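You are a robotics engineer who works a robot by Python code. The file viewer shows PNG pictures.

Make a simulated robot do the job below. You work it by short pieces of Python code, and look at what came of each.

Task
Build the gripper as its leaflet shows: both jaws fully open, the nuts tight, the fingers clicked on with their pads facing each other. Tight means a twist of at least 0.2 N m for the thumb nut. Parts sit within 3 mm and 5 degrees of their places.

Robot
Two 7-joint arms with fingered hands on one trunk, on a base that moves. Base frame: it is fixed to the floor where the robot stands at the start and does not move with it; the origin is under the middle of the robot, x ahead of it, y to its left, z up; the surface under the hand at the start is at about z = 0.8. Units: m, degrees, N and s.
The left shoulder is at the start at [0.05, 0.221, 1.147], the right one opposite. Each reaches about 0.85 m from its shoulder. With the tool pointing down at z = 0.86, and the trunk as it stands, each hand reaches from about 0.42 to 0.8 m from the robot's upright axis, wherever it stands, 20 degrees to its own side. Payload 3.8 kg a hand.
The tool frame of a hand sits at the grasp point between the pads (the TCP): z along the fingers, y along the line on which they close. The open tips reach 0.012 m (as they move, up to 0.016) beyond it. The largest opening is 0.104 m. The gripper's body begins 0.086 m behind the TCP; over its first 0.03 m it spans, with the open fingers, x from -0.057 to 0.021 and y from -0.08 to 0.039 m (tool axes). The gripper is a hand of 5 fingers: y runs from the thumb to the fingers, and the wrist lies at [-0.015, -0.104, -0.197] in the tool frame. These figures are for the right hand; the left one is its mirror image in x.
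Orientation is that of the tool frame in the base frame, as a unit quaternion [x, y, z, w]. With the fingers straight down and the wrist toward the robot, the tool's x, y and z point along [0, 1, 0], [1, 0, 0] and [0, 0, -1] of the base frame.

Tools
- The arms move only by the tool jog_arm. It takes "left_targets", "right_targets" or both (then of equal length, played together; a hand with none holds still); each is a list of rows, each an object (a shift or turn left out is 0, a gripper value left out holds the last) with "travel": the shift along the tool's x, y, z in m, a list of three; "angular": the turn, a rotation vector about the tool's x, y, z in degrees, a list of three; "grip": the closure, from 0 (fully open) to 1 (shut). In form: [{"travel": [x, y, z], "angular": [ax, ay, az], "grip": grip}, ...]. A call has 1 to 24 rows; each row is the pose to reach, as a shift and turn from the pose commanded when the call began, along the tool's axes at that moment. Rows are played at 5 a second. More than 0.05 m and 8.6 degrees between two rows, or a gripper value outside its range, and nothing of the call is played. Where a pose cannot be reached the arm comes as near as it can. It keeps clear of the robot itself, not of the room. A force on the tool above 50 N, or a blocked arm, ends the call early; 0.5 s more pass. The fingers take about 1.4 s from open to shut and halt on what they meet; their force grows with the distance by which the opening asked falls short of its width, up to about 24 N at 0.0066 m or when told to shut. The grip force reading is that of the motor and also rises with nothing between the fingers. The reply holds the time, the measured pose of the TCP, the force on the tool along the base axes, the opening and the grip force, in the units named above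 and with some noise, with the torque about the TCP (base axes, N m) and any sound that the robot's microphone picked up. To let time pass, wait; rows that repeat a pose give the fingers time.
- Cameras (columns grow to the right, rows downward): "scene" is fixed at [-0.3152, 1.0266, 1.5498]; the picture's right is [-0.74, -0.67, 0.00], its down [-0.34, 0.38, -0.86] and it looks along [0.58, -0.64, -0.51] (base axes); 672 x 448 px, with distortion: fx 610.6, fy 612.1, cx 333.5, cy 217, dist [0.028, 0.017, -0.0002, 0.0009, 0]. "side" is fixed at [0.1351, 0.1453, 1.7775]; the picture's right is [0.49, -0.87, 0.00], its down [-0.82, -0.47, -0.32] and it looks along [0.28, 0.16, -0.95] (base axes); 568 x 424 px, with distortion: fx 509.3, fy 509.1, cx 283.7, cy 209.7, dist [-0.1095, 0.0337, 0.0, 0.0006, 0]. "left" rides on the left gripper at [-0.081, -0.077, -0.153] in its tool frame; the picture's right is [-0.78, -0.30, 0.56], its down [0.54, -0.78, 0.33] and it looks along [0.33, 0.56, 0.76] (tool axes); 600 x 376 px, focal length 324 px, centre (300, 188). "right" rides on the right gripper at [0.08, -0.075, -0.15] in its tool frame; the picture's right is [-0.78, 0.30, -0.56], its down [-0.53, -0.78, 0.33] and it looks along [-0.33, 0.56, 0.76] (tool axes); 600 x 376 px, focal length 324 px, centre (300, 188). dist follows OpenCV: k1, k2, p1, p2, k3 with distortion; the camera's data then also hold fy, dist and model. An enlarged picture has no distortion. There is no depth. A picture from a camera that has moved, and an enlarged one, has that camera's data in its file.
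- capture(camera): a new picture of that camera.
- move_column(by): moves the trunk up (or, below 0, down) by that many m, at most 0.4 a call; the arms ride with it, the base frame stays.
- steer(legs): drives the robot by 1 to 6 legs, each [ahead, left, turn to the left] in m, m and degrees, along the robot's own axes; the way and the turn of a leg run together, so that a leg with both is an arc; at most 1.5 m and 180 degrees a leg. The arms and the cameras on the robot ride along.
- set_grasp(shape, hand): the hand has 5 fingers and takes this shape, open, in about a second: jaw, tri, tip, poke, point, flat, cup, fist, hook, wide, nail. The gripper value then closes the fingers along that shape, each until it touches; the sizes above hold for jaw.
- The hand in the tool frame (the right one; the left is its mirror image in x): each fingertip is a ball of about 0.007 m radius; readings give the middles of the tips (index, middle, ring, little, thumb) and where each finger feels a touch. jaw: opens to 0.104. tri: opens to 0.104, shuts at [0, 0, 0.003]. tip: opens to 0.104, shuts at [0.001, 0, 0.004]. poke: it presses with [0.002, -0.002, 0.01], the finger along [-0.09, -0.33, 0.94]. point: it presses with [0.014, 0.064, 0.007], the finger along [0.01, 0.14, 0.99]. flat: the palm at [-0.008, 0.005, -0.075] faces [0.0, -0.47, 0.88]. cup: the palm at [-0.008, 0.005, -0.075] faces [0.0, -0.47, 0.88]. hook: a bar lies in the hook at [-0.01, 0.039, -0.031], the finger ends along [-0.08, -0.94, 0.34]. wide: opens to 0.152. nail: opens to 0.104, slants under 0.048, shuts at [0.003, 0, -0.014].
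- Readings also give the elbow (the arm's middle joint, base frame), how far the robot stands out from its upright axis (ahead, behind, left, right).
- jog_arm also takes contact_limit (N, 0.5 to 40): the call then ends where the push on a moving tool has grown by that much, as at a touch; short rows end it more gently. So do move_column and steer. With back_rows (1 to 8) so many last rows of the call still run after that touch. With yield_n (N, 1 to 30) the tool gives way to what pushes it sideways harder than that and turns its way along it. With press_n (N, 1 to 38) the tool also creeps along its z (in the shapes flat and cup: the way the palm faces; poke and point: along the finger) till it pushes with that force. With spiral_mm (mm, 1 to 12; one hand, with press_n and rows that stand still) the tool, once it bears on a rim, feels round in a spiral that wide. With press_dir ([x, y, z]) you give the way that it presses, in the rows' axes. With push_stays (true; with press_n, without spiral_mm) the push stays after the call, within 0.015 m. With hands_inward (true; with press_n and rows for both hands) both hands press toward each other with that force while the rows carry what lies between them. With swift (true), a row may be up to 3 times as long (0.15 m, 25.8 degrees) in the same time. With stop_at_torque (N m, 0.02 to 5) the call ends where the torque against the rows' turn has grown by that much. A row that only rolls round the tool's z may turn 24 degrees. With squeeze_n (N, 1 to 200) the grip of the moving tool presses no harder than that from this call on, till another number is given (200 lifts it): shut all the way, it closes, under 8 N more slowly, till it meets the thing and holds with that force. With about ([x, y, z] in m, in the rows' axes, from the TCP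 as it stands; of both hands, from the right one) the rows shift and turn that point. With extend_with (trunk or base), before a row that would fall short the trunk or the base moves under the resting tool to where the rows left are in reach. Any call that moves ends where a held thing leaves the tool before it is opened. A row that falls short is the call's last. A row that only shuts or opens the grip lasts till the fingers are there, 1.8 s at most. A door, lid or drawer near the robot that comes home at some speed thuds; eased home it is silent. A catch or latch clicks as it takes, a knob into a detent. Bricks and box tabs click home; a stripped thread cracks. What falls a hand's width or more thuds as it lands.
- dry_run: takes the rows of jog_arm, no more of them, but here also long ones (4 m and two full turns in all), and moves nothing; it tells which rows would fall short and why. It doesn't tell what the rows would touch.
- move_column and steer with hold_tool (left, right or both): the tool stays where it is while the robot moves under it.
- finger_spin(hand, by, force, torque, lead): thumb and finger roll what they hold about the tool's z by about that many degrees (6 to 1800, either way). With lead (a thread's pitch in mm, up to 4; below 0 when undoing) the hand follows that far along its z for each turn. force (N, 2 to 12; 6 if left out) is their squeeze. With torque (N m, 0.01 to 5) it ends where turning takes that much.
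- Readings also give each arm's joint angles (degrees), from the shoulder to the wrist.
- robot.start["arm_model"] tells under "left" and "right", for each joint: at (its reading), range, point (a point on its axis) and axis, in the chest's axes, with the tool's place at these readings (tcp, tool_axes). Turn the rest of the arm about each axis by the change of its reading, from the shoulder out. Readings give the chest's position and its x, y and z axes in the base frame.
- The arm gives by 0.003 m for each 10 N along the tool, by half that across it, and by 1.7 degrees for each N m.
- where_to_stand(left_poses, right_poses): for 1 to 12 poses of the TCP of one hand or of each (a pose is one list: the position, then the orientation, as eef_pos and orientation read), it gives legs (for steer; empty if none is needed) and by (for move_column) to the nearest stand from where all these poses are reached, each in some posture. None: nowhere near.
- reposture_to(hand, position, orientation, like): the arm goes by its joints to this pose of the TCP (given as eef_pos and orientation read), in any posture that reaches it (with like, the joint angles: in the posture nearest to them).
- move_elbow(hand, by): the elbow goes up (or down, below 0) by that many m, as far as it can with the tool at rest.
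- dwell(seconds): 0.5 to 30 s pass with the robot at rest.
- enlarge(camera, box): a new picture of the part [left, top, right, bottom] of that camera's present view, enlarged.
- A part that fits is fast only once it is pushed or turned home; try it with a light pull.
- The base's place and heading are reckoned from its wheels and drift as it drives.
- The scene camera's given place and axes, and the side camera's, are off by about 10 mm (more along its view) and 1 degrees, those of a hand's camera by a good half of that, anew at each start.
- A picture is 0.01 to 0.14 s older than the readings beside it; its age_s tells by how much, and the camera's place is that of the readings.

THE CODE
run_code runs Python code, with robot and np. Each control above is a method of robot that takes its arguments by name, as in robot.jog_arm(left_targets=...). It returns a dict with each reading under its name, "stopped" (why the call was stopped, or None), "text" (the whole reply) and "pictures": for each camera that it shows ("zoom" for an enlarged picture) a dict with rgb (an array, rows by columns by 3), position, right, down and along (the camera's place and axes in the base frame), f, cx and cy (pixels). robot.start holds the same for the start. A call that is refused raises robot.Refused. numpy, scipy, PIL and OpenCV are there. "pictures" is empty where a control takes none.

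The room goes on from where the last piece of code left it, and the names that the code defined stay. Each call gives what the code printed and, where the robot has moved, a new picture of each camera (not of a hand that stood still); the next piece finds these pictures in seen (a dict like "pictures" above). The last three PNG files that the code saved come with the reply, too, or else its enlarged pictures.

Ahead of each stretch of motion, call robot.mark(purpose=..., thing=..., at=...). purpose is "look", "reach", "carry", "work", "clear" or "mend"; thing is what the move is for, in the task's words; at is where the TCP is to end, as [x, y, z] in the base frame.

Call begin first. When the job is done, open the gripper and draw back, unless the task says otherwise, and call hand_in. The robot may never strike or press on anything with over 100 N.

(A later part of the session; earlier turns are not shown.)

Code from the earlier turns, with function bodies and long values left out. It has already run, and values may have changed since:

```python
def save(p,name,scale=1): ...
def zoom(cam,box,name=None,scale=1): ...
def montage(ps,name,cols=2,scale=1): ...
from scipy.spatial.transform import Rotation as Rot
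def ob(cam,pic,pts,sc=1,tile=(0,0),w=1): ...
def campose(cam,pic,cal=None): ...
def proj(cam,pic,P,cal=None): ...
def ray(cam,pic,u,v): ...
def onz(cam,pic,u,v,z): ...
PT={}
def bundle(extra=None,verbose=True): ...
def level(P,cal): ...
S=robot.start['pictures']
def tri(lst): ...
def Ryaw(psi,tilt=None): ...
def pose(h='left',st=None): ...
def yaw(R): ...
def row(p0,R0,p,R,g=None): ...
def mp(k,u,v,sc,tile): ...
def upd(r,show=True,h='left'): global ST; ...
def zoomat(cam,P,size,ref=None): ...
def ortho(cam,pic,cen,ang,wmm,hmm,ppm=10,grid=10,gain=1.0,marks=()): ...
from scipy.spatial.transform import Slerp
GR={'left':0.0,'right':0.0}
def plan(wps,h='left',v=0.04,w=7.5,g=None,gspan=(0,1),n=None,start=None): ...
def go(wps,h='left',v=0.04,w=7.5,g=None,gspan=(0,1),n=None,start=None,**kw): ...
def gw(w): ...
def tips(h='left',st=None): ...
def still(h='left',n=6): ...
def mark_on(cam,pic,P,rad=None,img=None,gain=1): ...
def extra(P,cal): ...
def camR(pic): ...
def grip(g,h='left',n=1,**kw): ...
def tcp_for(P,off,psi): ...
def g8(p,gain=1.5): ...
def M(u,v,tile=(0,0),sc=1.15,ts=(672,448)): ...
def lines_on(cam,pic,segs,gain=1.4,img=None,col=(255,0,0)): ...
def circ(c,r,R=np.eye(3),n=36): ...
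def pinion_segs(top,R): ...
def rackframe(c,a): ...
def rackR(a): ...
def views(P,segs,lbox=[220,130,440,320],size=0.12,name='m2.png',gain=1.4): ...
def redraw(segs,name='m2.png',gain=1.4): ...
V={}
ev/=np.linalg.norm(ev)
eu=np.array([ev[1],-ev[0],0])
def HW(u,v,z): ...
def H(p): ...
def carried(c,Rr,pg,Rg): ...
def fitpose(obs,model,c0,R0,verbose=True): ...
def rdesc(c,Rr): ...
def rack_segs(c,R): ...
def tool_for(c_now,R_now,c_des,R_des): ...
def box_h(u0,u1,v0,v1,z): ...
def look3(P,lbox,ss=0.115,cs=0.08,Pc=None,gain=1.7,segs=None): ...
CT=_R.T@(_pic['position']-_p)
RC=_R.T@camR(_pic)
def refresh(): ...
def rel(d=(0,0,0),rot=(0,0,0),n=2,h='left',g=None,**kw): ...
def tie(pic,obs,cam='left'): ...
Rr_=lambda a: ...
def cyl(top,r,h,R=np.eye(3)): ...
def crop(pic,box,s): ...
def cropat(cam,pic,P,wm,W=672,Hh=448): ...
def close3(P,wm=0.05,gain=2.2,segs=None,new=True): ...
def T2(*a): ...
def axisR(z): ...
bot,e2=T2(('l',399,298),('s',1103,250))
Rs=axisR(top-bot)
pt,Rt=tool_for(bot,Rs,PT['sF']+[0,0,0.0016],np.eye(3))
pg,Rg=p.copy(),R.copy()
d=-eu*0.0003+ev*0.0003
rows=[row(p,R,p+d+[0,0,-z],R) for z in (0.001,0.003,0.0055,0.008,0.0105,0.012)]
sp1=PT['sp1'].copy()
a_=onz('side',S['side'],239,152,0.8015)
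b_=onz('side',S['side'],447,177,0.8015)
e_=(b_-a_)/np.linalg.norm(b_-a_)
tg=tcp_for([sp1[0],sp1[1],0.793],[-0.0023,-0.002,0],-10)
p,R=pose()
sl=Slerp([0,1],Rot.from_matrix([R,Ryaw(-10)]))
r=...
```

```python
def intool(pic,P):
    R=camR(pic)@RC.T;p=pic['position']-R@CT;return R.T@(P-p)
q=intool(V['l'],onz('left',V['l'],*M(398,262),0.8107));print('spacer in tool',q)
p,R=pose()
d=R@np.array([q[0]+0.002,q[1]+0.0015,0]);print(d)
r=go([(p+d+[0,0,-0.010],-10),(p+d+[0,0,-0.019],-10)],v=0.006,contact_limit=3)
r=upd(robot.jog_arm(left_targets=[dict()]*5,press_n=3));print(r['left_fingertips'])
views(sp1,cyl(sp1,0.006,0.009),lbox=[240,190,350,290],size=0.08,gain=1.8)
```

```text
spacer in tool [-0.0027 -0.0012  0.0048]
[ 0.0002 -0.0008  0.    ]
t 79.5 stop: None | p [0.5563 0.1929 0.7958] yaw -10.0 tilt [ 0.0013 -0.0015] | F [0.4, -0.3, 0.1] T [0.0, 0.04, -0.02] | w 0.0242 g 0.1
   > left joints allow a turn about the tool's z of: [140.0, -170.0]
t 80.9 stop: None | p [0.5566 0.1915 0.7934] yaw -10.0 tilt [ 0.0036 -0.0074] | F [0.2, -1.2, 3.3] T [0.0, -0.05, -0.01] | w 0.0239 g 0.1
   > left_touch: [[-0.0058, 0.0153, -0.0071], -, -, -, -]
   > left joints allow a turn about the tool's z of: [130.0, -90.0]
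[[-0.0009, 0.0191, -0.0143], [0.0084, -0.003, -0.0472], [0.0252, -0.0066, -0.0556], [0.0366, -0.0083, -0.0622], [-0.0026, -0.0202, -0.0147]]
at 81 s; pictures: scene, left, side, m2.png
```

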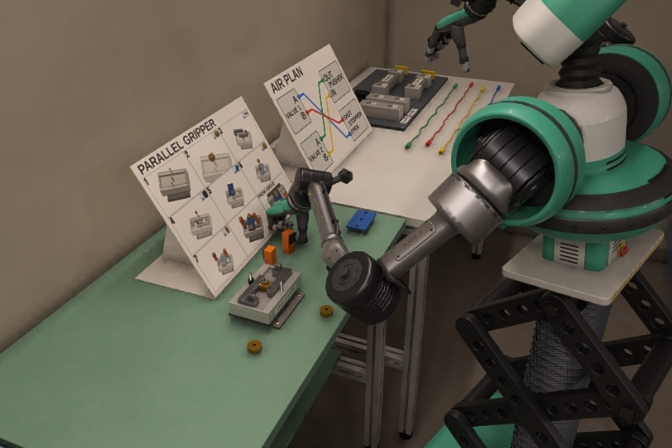

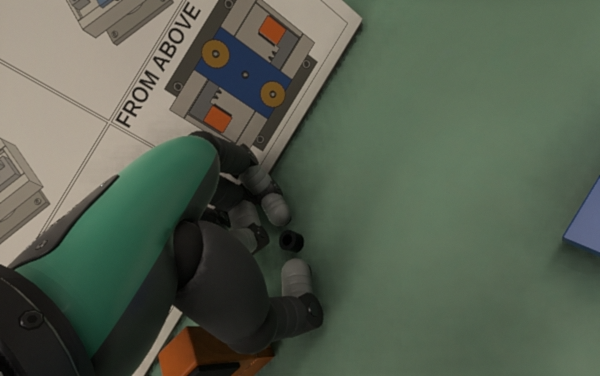

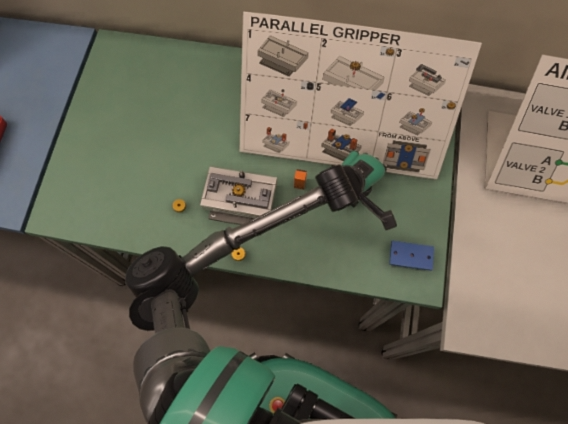

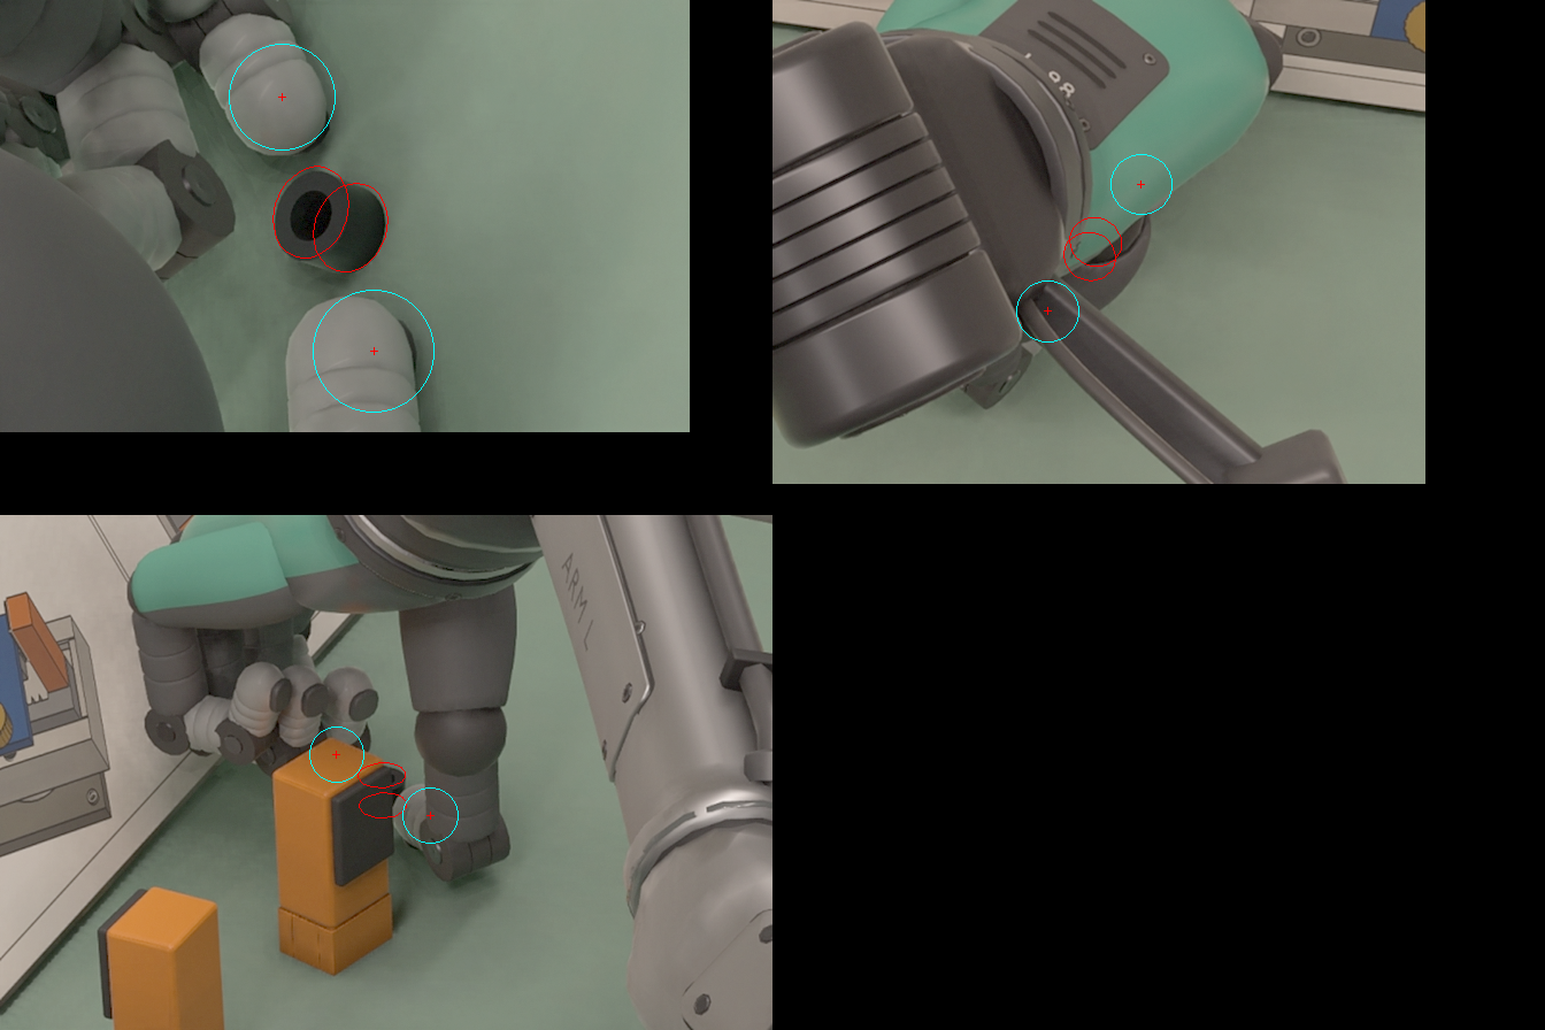

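```python
r=grip(1.0,squeeze_n=5,press_n=3);print(r['left_fingertips'])
assert 0.005<r['left_width']<0.014
p,R=pose()
Rt=Rot.from_rotvec(-ev*np.radians(3.5)).as_matrix()@Ryaw(-68)
tg=tcp_for([*PT['sN'][:2],0.8755],[-0.0022,-0.004,-0.007],Rt)
robot.mark(purpose='carry',thing='second spacer',at=[tg[0],tg[1],0.852])
sl=Slerp([0,1],Rot.from_matrix([R,Rt]))
rows=[row(p,R,p+[0,0,0.006],R),row(p,R,p+[0,0,0.014],R),row(p,R,p+[0,0,0.026],R)]
rest=plan([(p+[-0.003,0.0,0.075],R),((0.47,0.27,0.895),sl(0.55).as_matrix()),(tg+[0.008,-0.02,0.018],sl(0.98).as_matrix()),(tg,Rt)],start=(p+[0,0,0.026],R),v=0.035)
for q in rest: q['travel']=list(np.array(q['travel'])+np.array(rows[2]['travel']))
r=upd(robot.jog_arm(left_targets=rows+rest));print(r['left_fingertips'])
close3(PT['sN']+[0,0,0.003],0.055,segs=[circ(PT['sN'],0.002),circ(HW(0,-33,0.8468),0.003)])
```

```text
t 81.8 stop: None | p [0.5582 0.1927 0.7936] yaw -10.0 tilt [ 0.0036 -0.0074] | F [1.1, 0.1, 2.6] T [-0.01, -0.04, 0.05] | w 0.0097 g 3.3
   > left_touch: [[-0.0055, 0.0101, -0.0087], -, -, -, [-0.0016, -0.0086, -0.0133]]
   > left joints allow a turn about the tool's z of: [130.0, -160.0]
[[-0.0028, 0.0103, -0.0141], [0.0084, -0.003, -0.0472], [0.0252, -0.0066, -0.0556], [0.0366, -0.0083, -0.0622], [-0.0023, -0.0144, -0.0146]]
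t 85.3 stop: None | p [0.3872 0.3928 0.8671] yaw -68.1 tilt [ 0.0181 -0.0514] | F [0.1, -0.3, -0.2] T [-0.02, 0.03, -0.05] | w 0.0064 g 4.7
   > left_touch: [[-0.0045, 0.005, -0.0141], -, -, -, [-0.0029, -0.0069, -0.0144]]
   > left joints allow a turn about the tool's z of: [130.0, -160.0]
[[-0.0042, 0.0087, -0.014], [0.0086, -0.0036, -0.0573], [0.0252, -0.0057, -0.0644], [0.0372, -0.0069, -0.0693], [-0.0018, -0.0126, -0.0148]]
at 85 s; pictures: scene, left, side, m2.png
```

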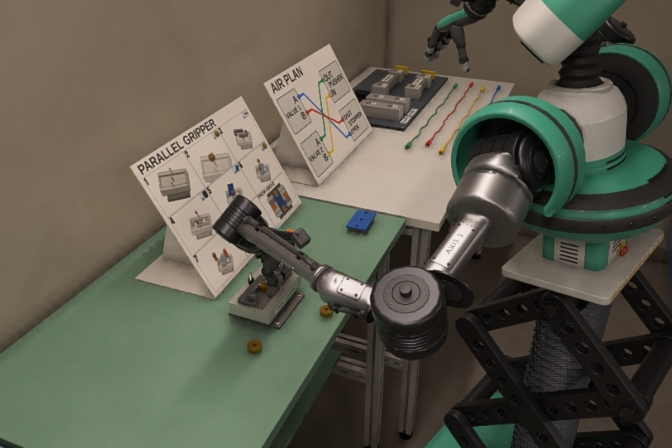

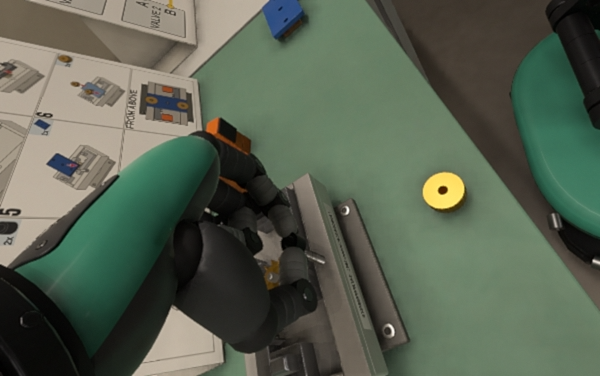

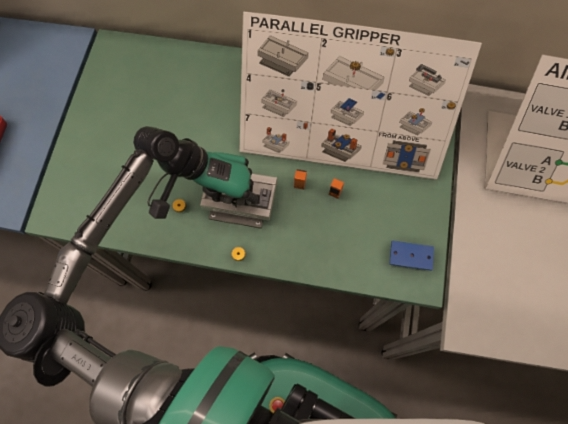

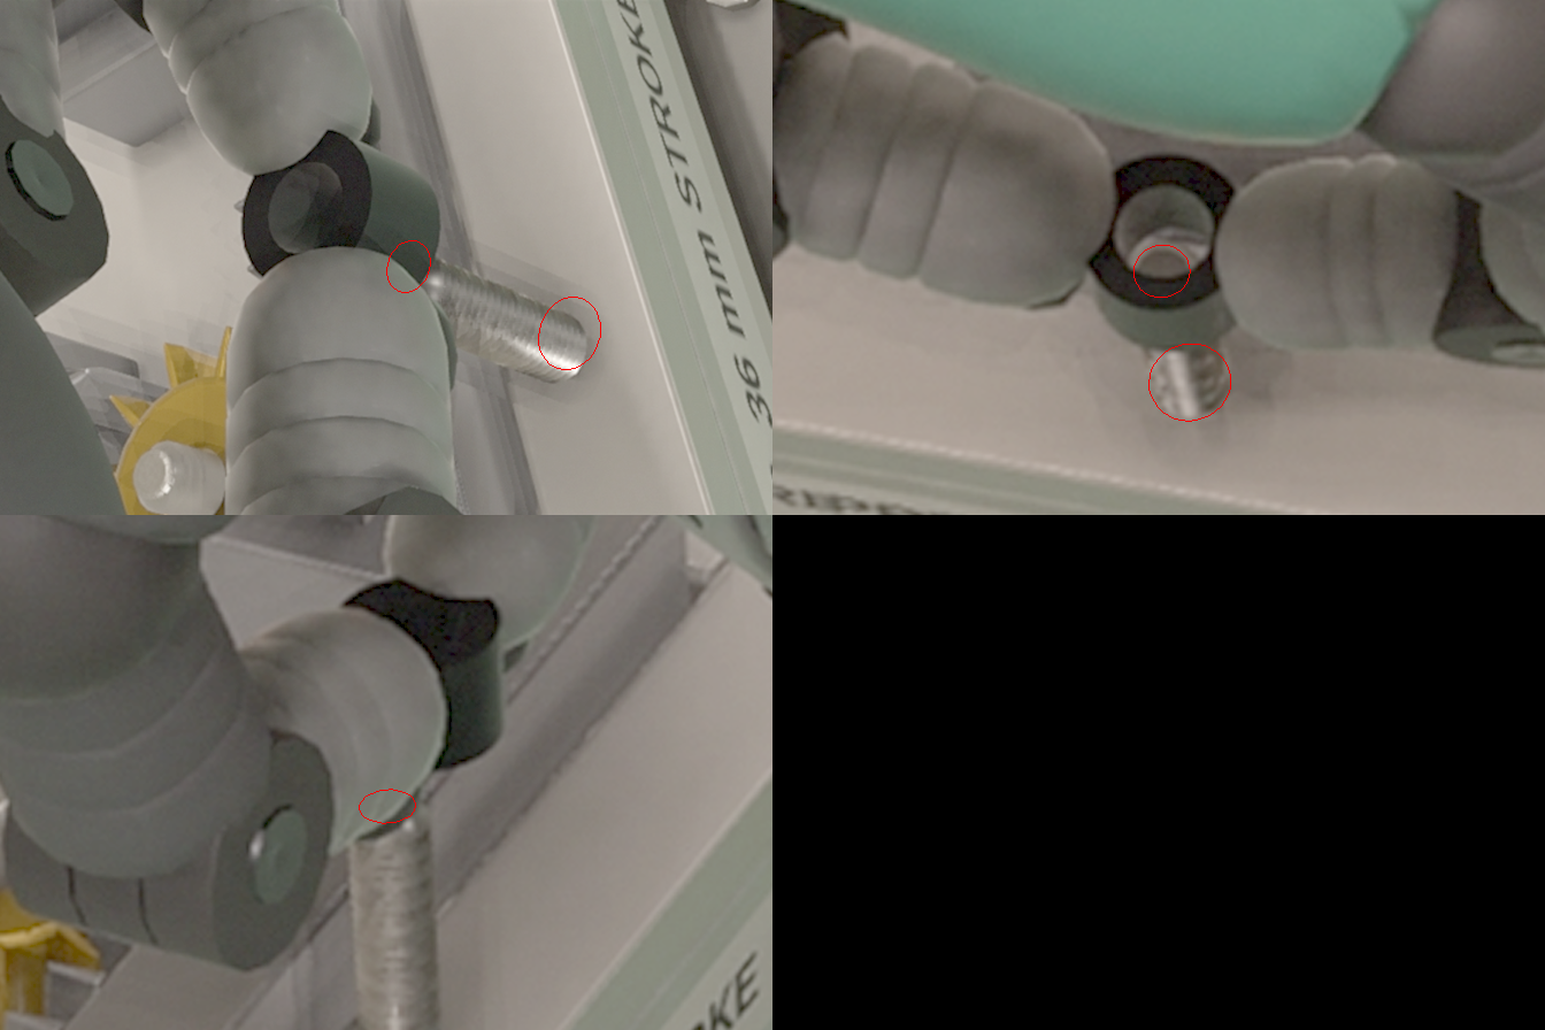

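```python
top,e=T2(('l',320,194),('s',1163,231),('c',417,624));bot,e2=T2(('l',392,221),('s',1166,273),('c',421,726));print(H(top),e,H(bot),e2,H(PT['sN']))
Rs=axisR(top-bot);print('tilt',np.degrees(np.arccos(Rs[2,2])))
close3(None,segs=cyl(top,0.0058,np.linalg.norm(top-bot),Rs)+cyl(top,0.0034,np.linalg.norm(top-bot),Rs),new=False)
```

```text
[  1.5333 -34.9885 884.5458] [np.float64(0.84), np.float64(0.29), np.float64(0.64)] [  1.166  -35.3027 876.2659] [np.float64(0.71), np.float64(0.26), np.float64(0.49)] [  0.     -32.8377 869.8708]
tilt 3.340400970376487
at 85 s; pictures: m2.png
```

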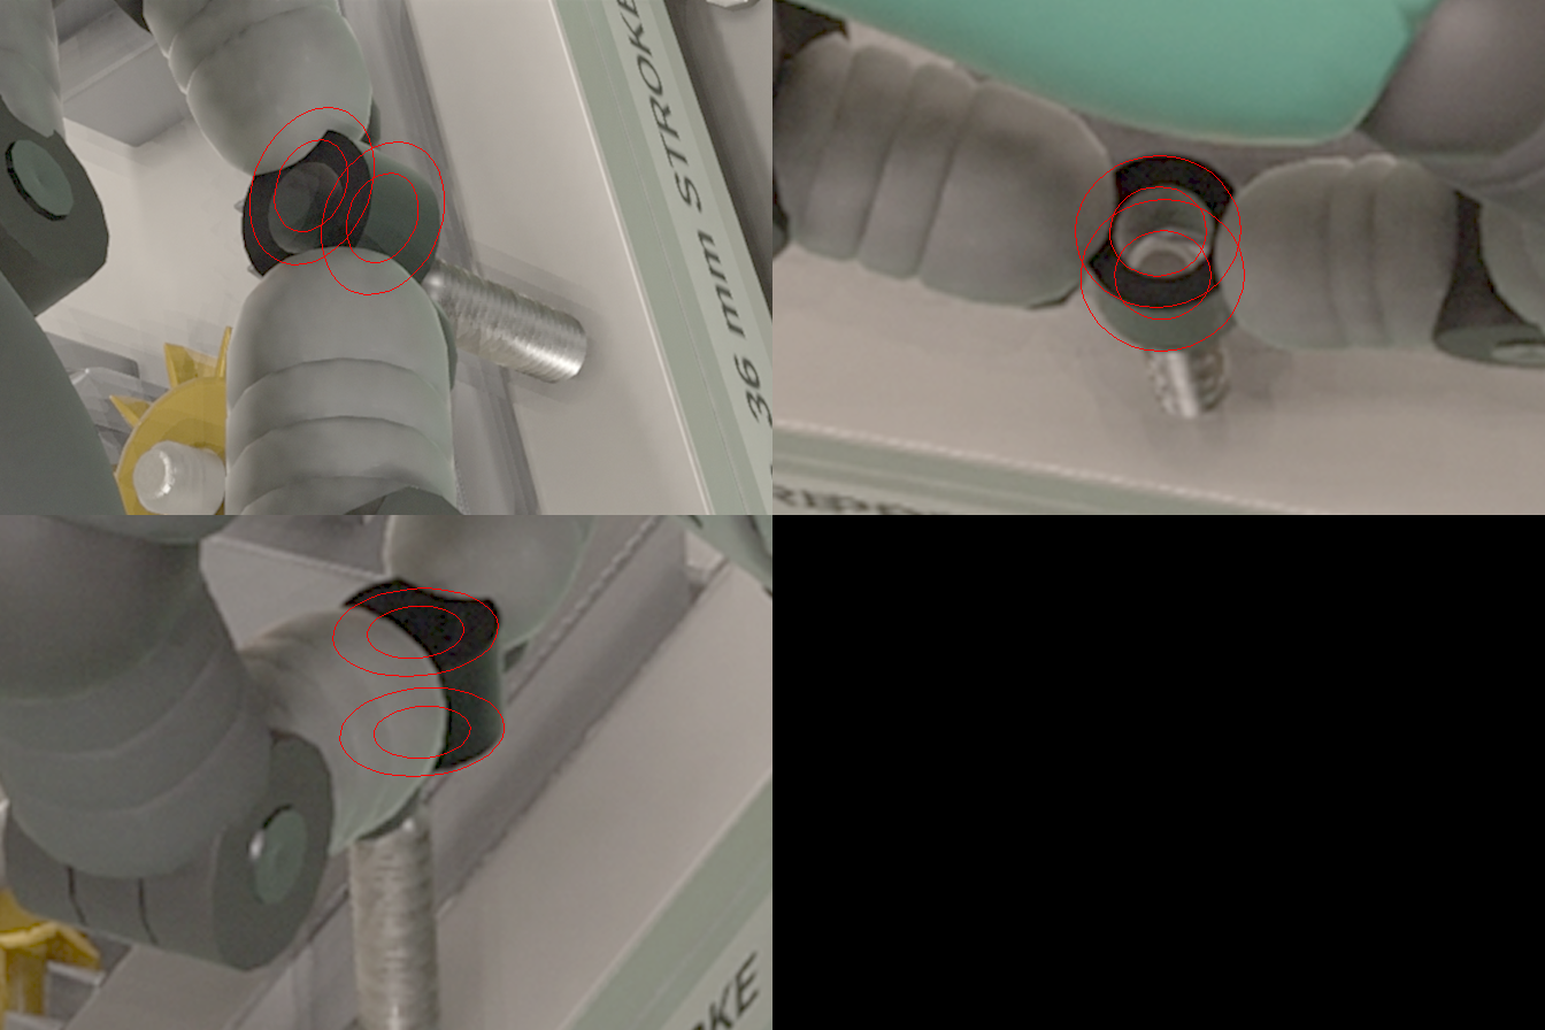

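```python
d=-eu*0.0013+ev*0.0025
p,R=pose()
r=upd(robot.jog_arm(left_targets=[row(p,R,p+0.7*d+[0,0,-0.0015],R),row(p,R,p+d+[0,0,-0.0035],R),row(p,R,p+d+[0,0,-0.0048],R)]))
close3(PT['sN']+[0,0,0.003],0.055,segs=cyl(PT['sN']+[0,0,0.0016+0.0088],0.0058,0.0088)+cyl(PT['sN']+[0,0,0.0016+0.0088],0.0034,0.0088)+[circ(HW(0,-33,0.8468),0.003)])
```

```text
t 86.1 stop: None | p [0.3885 0.3946 0.8632] yaw -68.1 tilt [ 0.0158 -0.0499] | F [-0.6, 0.9, -0.4] T [0.0, -0.01, -0.01] | w 0.0064 g 5.5
   > left_touch: [[-0.0033, 0.0055, -0.0135], -, -, -, [-0.0023, -0.0072, -0.015]]
   > left joints allow a turn about the tool's z of: [130.0, -200.0]
at 86 s; pictures: scene, left, side, m2.png
```

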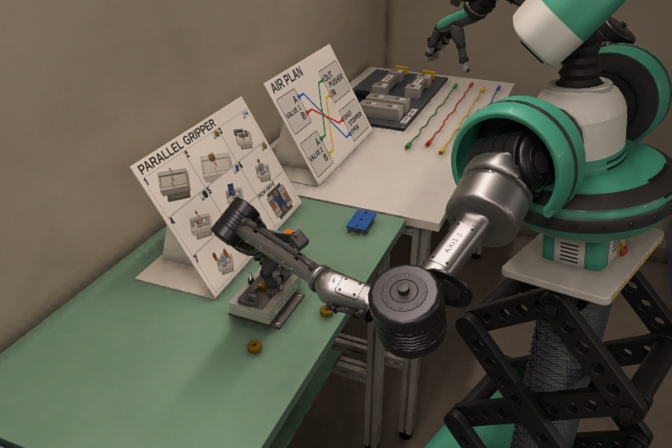

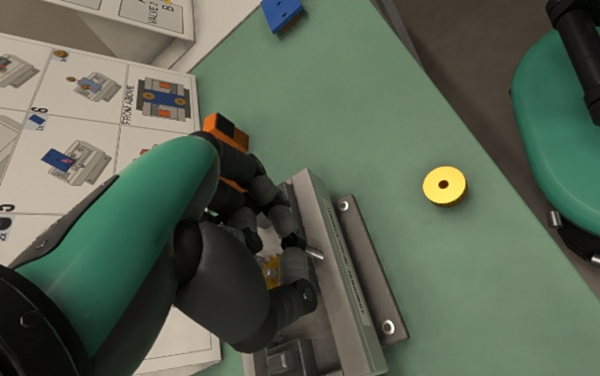

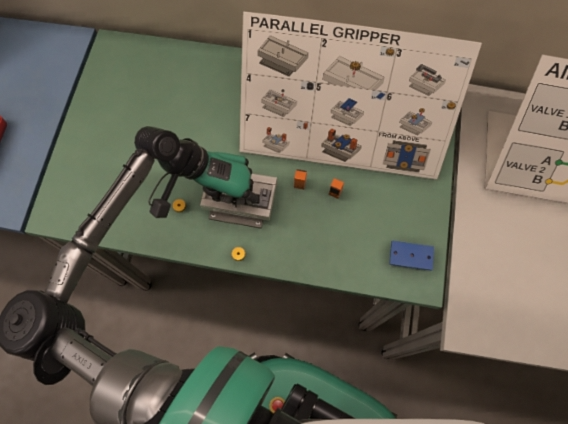

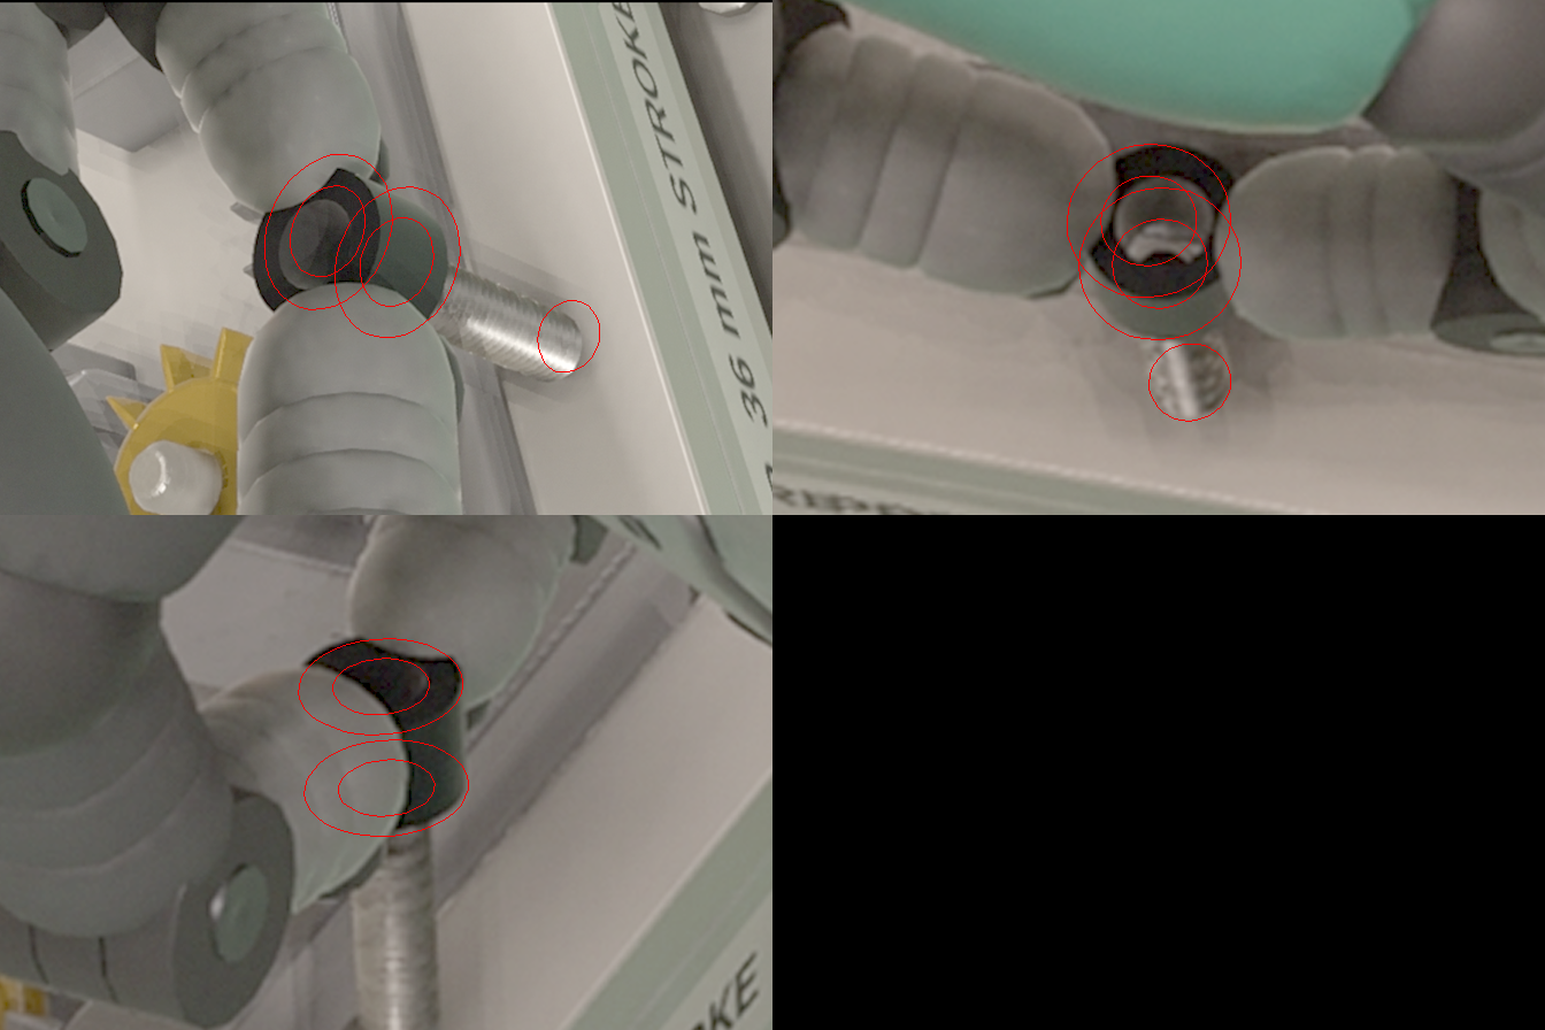

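```python
d=-eu*0.0006
p,R=pose()
rows=[row(p,R,p+d+[0,0,-z],R) for z in (0.001,0.003,0.0055,0.008,0.0105,0.012)]
r=upd(robot.jog_arm(left_targets=rows,contact_limit=3))
close3(PT['sN']+[0,0,-0.005],0.06,segs=[circ(HW(0,-33,0.8468),0.003),circ(PT['sN'],0.002)])
cc=PT['cH2'];ec=PT['cH3']-PT['cH1'];print(cc,np.degrees(np.arctan2(ec[1],ec[0])),np.linalg.norm(ec),np.linalg.norm(PT['cA']-PT['cD']),np.linalg.norm(PT['cA']-PT['cB']))
ac=np.degrees(np.arctan2(ec[1],ec[0]))
montage([ortho('side',zoomat('side',cc,0.13),cc,ac,100,60,7,10,1.2),g8(zoomat('scene',cc,0.11),1.3)],'m3.png',2)
```

```text
t 87.7 stop: None | p [0.3868 0.3942 0.8513] yaw -68.1 tilt [ 0.0158 -0.0499] | F [0.8, -0.3, -0.9] T [0.05, 0.01, -0.03] | w 0.0077 g 5.1
   > left_touch: [[-0.0042, 0.0039, -0.0126], -, -, -, [-0.0042, -0.007, -0.0144]]
   > left joints allow a turn about the tool's z of: [130.0, -200.0]
[0.4712 0.0495 0.8189] -69.44348781583425 0.06574153249191936 0.047529443833176546 0.08379662759171169
at 88 s; pictures: scene, left, side, m2.png, m3.png
```

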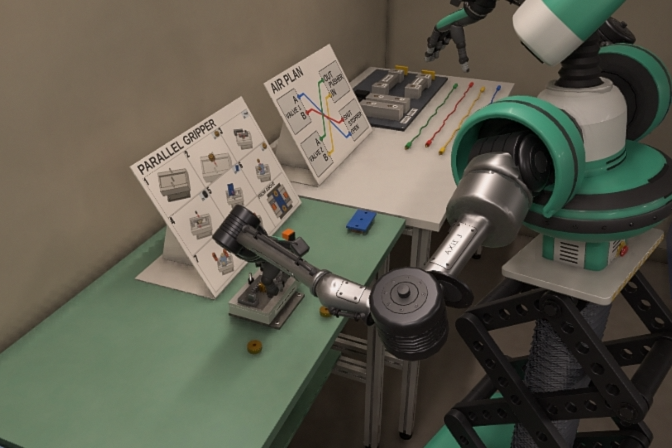

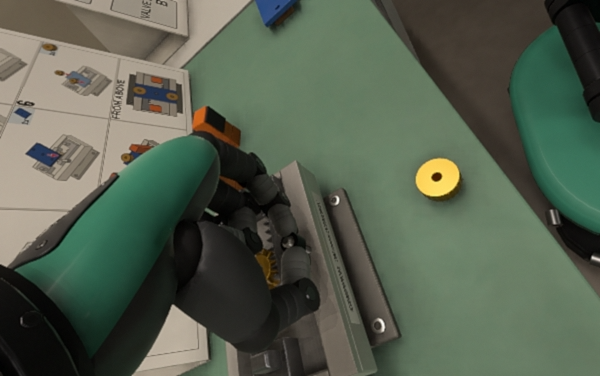

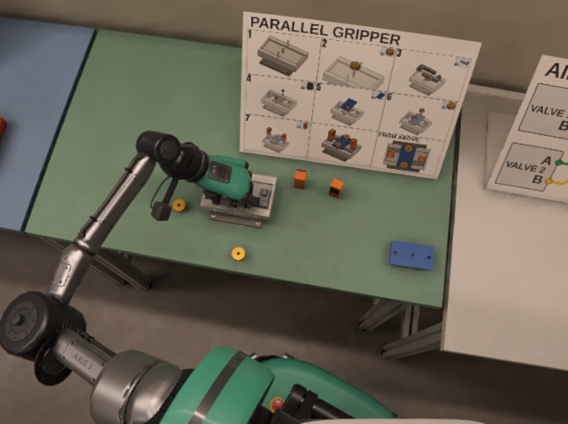

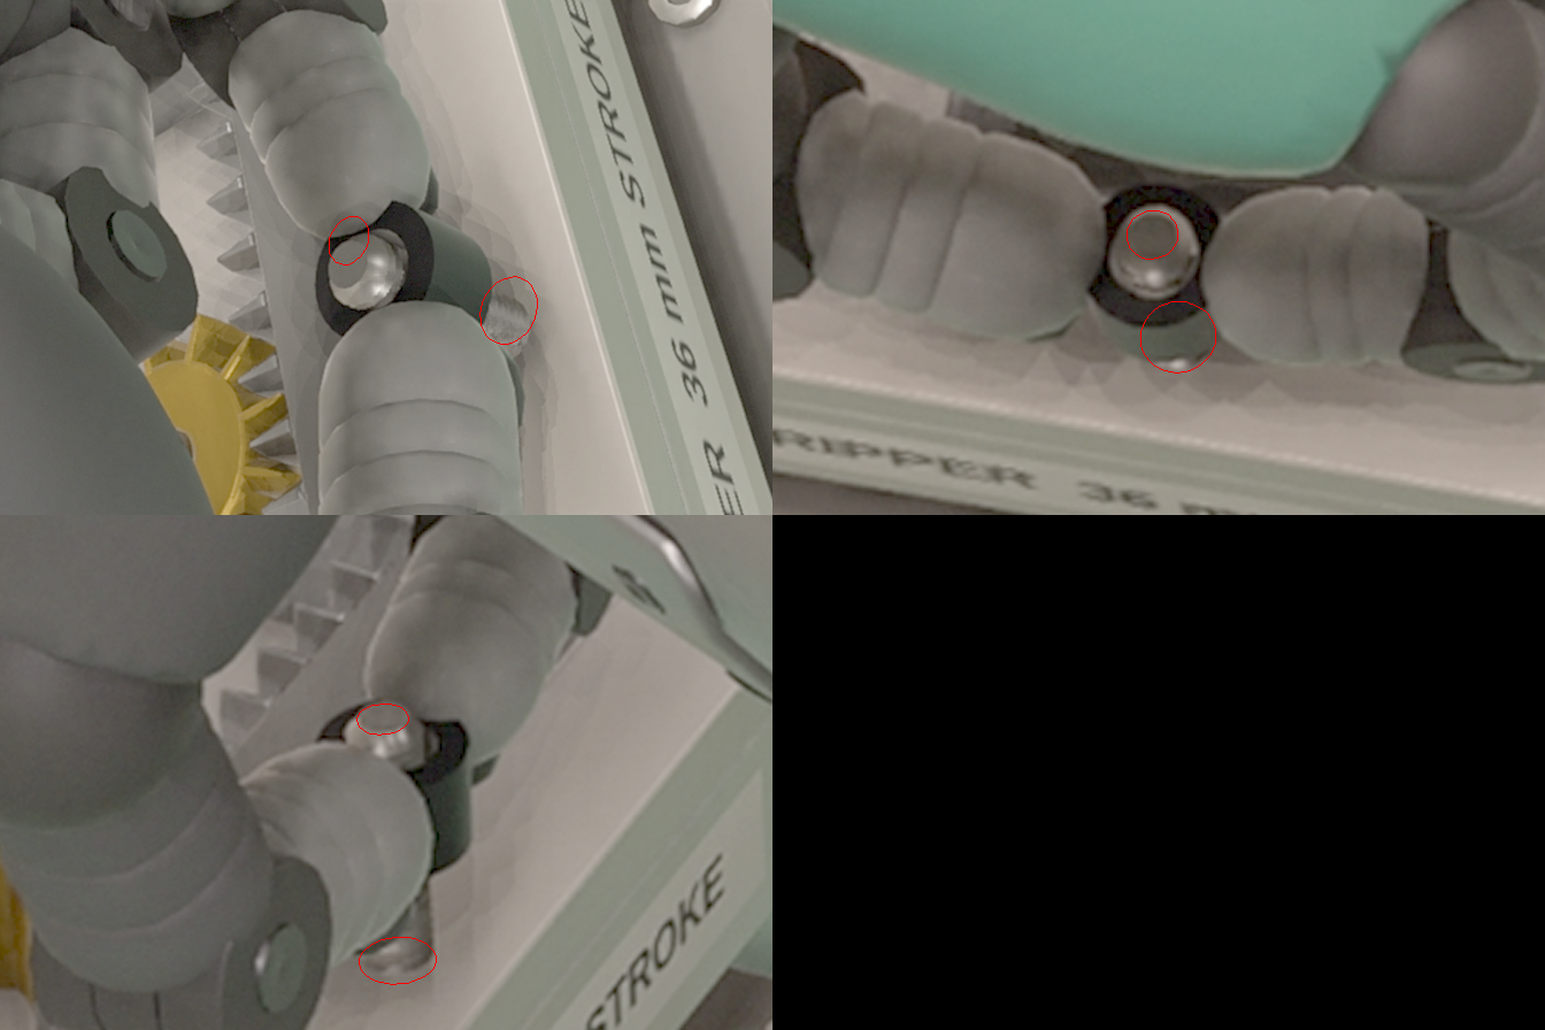

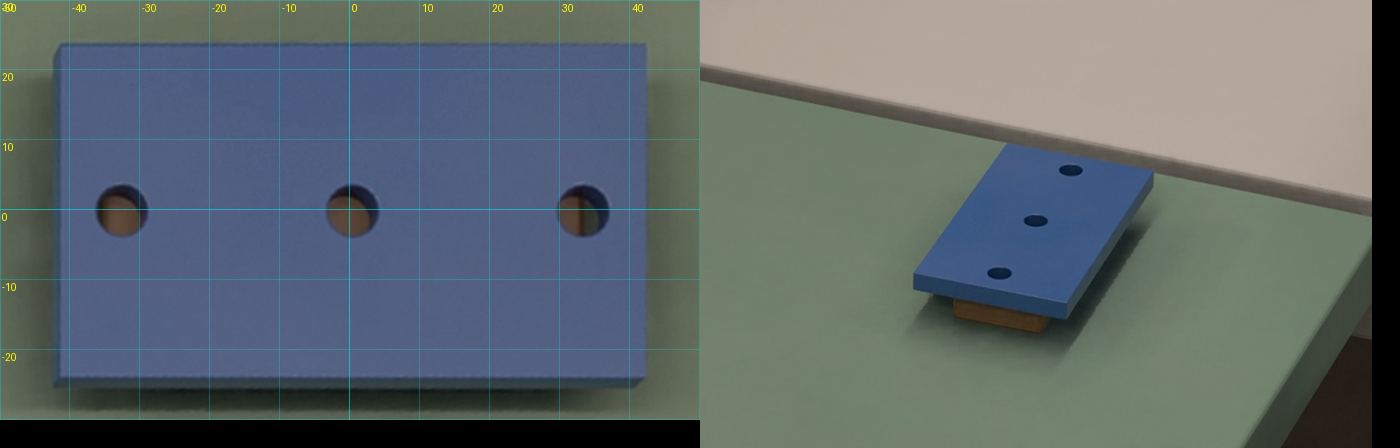

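```python
robot.mark(purpose='clear',thing='second spacer',at=list(pose()[0]+[0,0,0.03]))
r=grip(gw(0.023))
psic=ac+90
cc=cc+0.0004*np.array([np.cos(np.radians(ac)),np.sin(np.radians(ac)),0])
robot.mark(purpose='reach',thing='cover',at=[cc[0],cc[1],0.82])
p,R=pose();sl=Slerp([0,1],Rot.from_matrix([R,Ryaw(psic)]))
r=go([(p+[0,0,0.022],R),(p+[0.006,-0.04,0.045],sl(0.12).as_matrix()),((0.445,0.16,0.905),sl(0.72).as_matrix()),((cc[0],cc[1],0.868),psic)],v=0.04,w=7.8)
r=upd(robot.set_grasp(shape='tri',hand='left'));GR['left']=0;print(r['left_fingertips'],r['left_joint angles'])
save(g8(zoomat('scene',PT['sC'],0.14),1.3),'m3.png',1.3)
```

```text
t 89.2 stop: None | p [0.3867 0.3941 0.8515] yaw -68.1 tilt [ 0.0158 -0.0499] | F [-0.4, -0.4, -0.5] T [-0.04, 0.01, 0.0] | w 0.0229 g 0.1
   > left joints allow a turn about the tool's z of: [130.0, -200.0]
t 92.8 stop: None | p [0.4714 0.0483 0.8689] yaw 20.6 tilt [-0.0005  0.0028] | F [-0.3, 0.6, 0.4] T [0.01, -0.04, 0.03] | w 0.023 g 0.0
   > left joints allow a turn about the tool's z of: [250.0, -10.0]
t 93.7 stop: None | p [0.4715 0.0485 0.8684] yaw 20.5 tilt [-0.0005  0.0028] | F [-0.4, -0.7, -0.4] T [0.0, 0.0, 0.05] | w 0.0956 g 0.0
[[-0.0071, 0.0554, 0.0045], [0.0088, 0.0532, 0.0048], [0.0246, -0.0071, -0.0563], [0.0359, -0.008, -0.0626], [-0.0021, -0.0582, 0.0021]] [44.1, 18.6, -51.8, 115.2, 4.9, -110.7, 70.1]
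at 95 s; pictures: scene, left, side, m3.png
```

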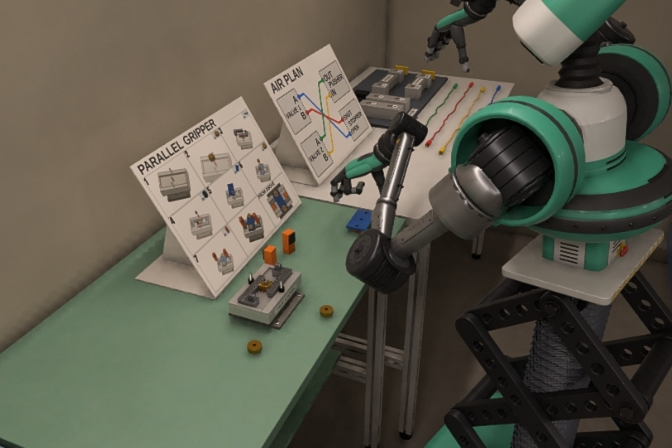

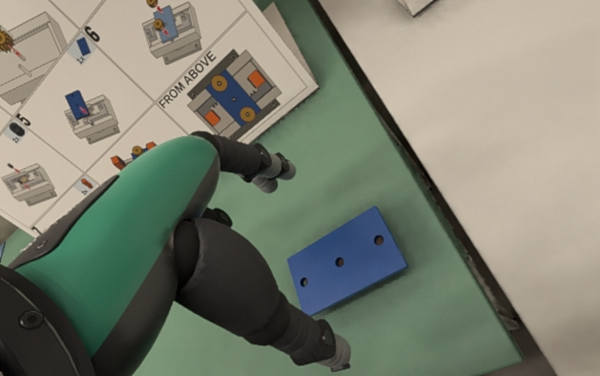

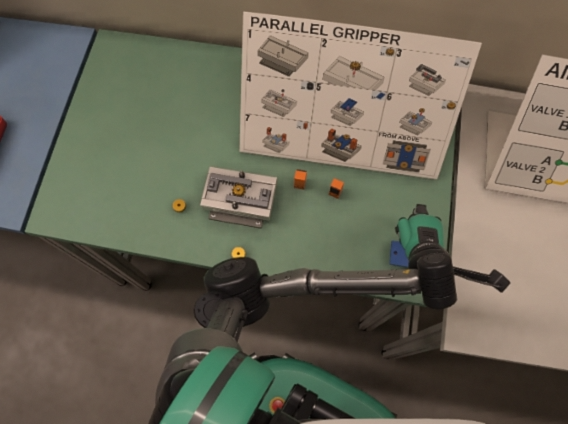

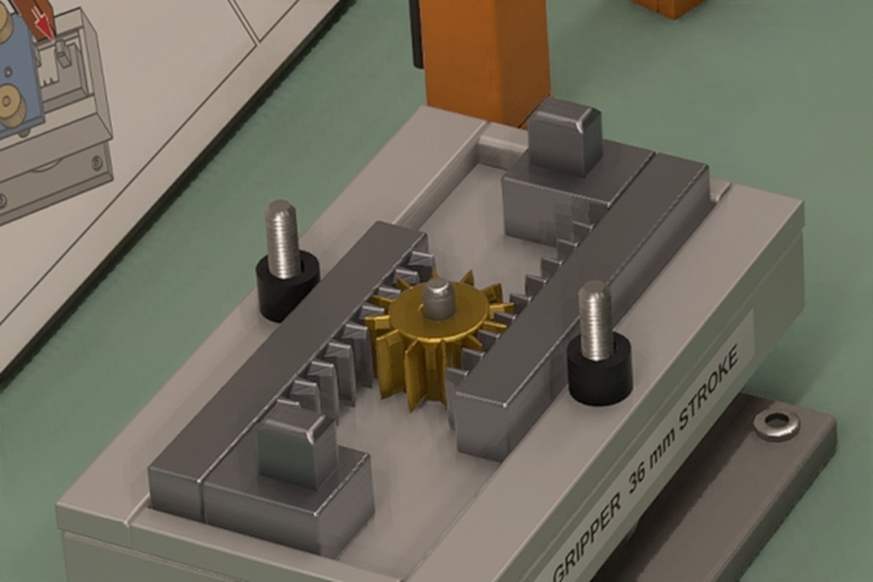

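```python
pic=seen['left'];Q=[onz('left',pic,u,v,0.8189) for u,v in ((304.3,282.7),(340,262.3),(378.7,240.7))];print(Q,cc,intool(pic,Q[1]))
p,R=pose()
tg=tcp_for([cc[0],cc[1],0.8200],[0.001,-0.001,0],psic)
rows=plan([(tg+[0,0,0.02],psic),(tg,psic)],v=0.012,g=gw(0.064),gspan=(0,0.6))
t=robot.dry_run(left_targets=rows)['text'];print(t)
if t.startswith('every'):
    r=go([(tg+[0,0,0.02],psic),(tg,psic)],v=0.012,g=gw(0.064),gspan=(0,0.6));print(r['left_fingertips'],r['left_joint angles'])
CV=dict(h1=(0,33,0),h2=(0,0,0),h3=(0,-33,0),A=(23.8,42,0),B=(23.8,-42,0),C=(-23.8,-42,0),D=(-23.8,42,0))
for k in 'ABCD': CV[k+'b']=(*CV[k][:2],-5)
def Rz(a): return Rot.from_euler('z',a,degrees=True).as_matrix()
def cov_segs(c,R):
    q=lambda n:c+R@np.array(CV[n])/1000
    return [[q(n) for n in 'ABCDA'],[q(n+'b') for n in 'ABCDA']]+[[q(n),q(n+'b')] for n in 'ABCD']+[circ(q(h),0.00375,R) for h in('h1','h2','h3')]
views(cc,cov_segs(cc,Rz(psic)),lbox=[220,160,420,330],size=0.13)
```

```text
[array([0.4601, 0.0799, 0.8189]), array([0.4718, 0.049 , 0.8189]), array([0.4831, 0.0187, 0.8189])] [0.4714 0.0491 0.8189] [ 0.0005 -0.003   0.0504]
every row is in reach
left fingertips at the last pose, as now bent (base frame): [[0.531, 0.061, 0.817], [0.525, 0.079, 0.816], [0.458, 0.071, 0.876], [0.453, 0.081, 0.882], [0.418, 0.028, 0.818]]
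t 98.8 stop: None | p [0.4731 0.0497 0.8205] yaw 20.5 tilt [ 0.0033 -0.0023] | F [-0.2, -0.3, 0.1] T [0.07, -0.04, -0.04] | w 0.0638 g 0.1
   > left joints allow a turn about the tool's z of: [250.0, -20.0]
[[-0.0083, 0.0399, 0.0032], [0.009, 0.0391, 0.0046], [0.0246, -0.0071, -0.0563], [0.0359, -0.008, -0.0626], [0.0, -0.0386, 0.0027]] [40.6, 20.8, -54.8, 112.3, 2.8, -103.5, 73.3]
at 99 s; pictures: scene, left, side, m2.png
```

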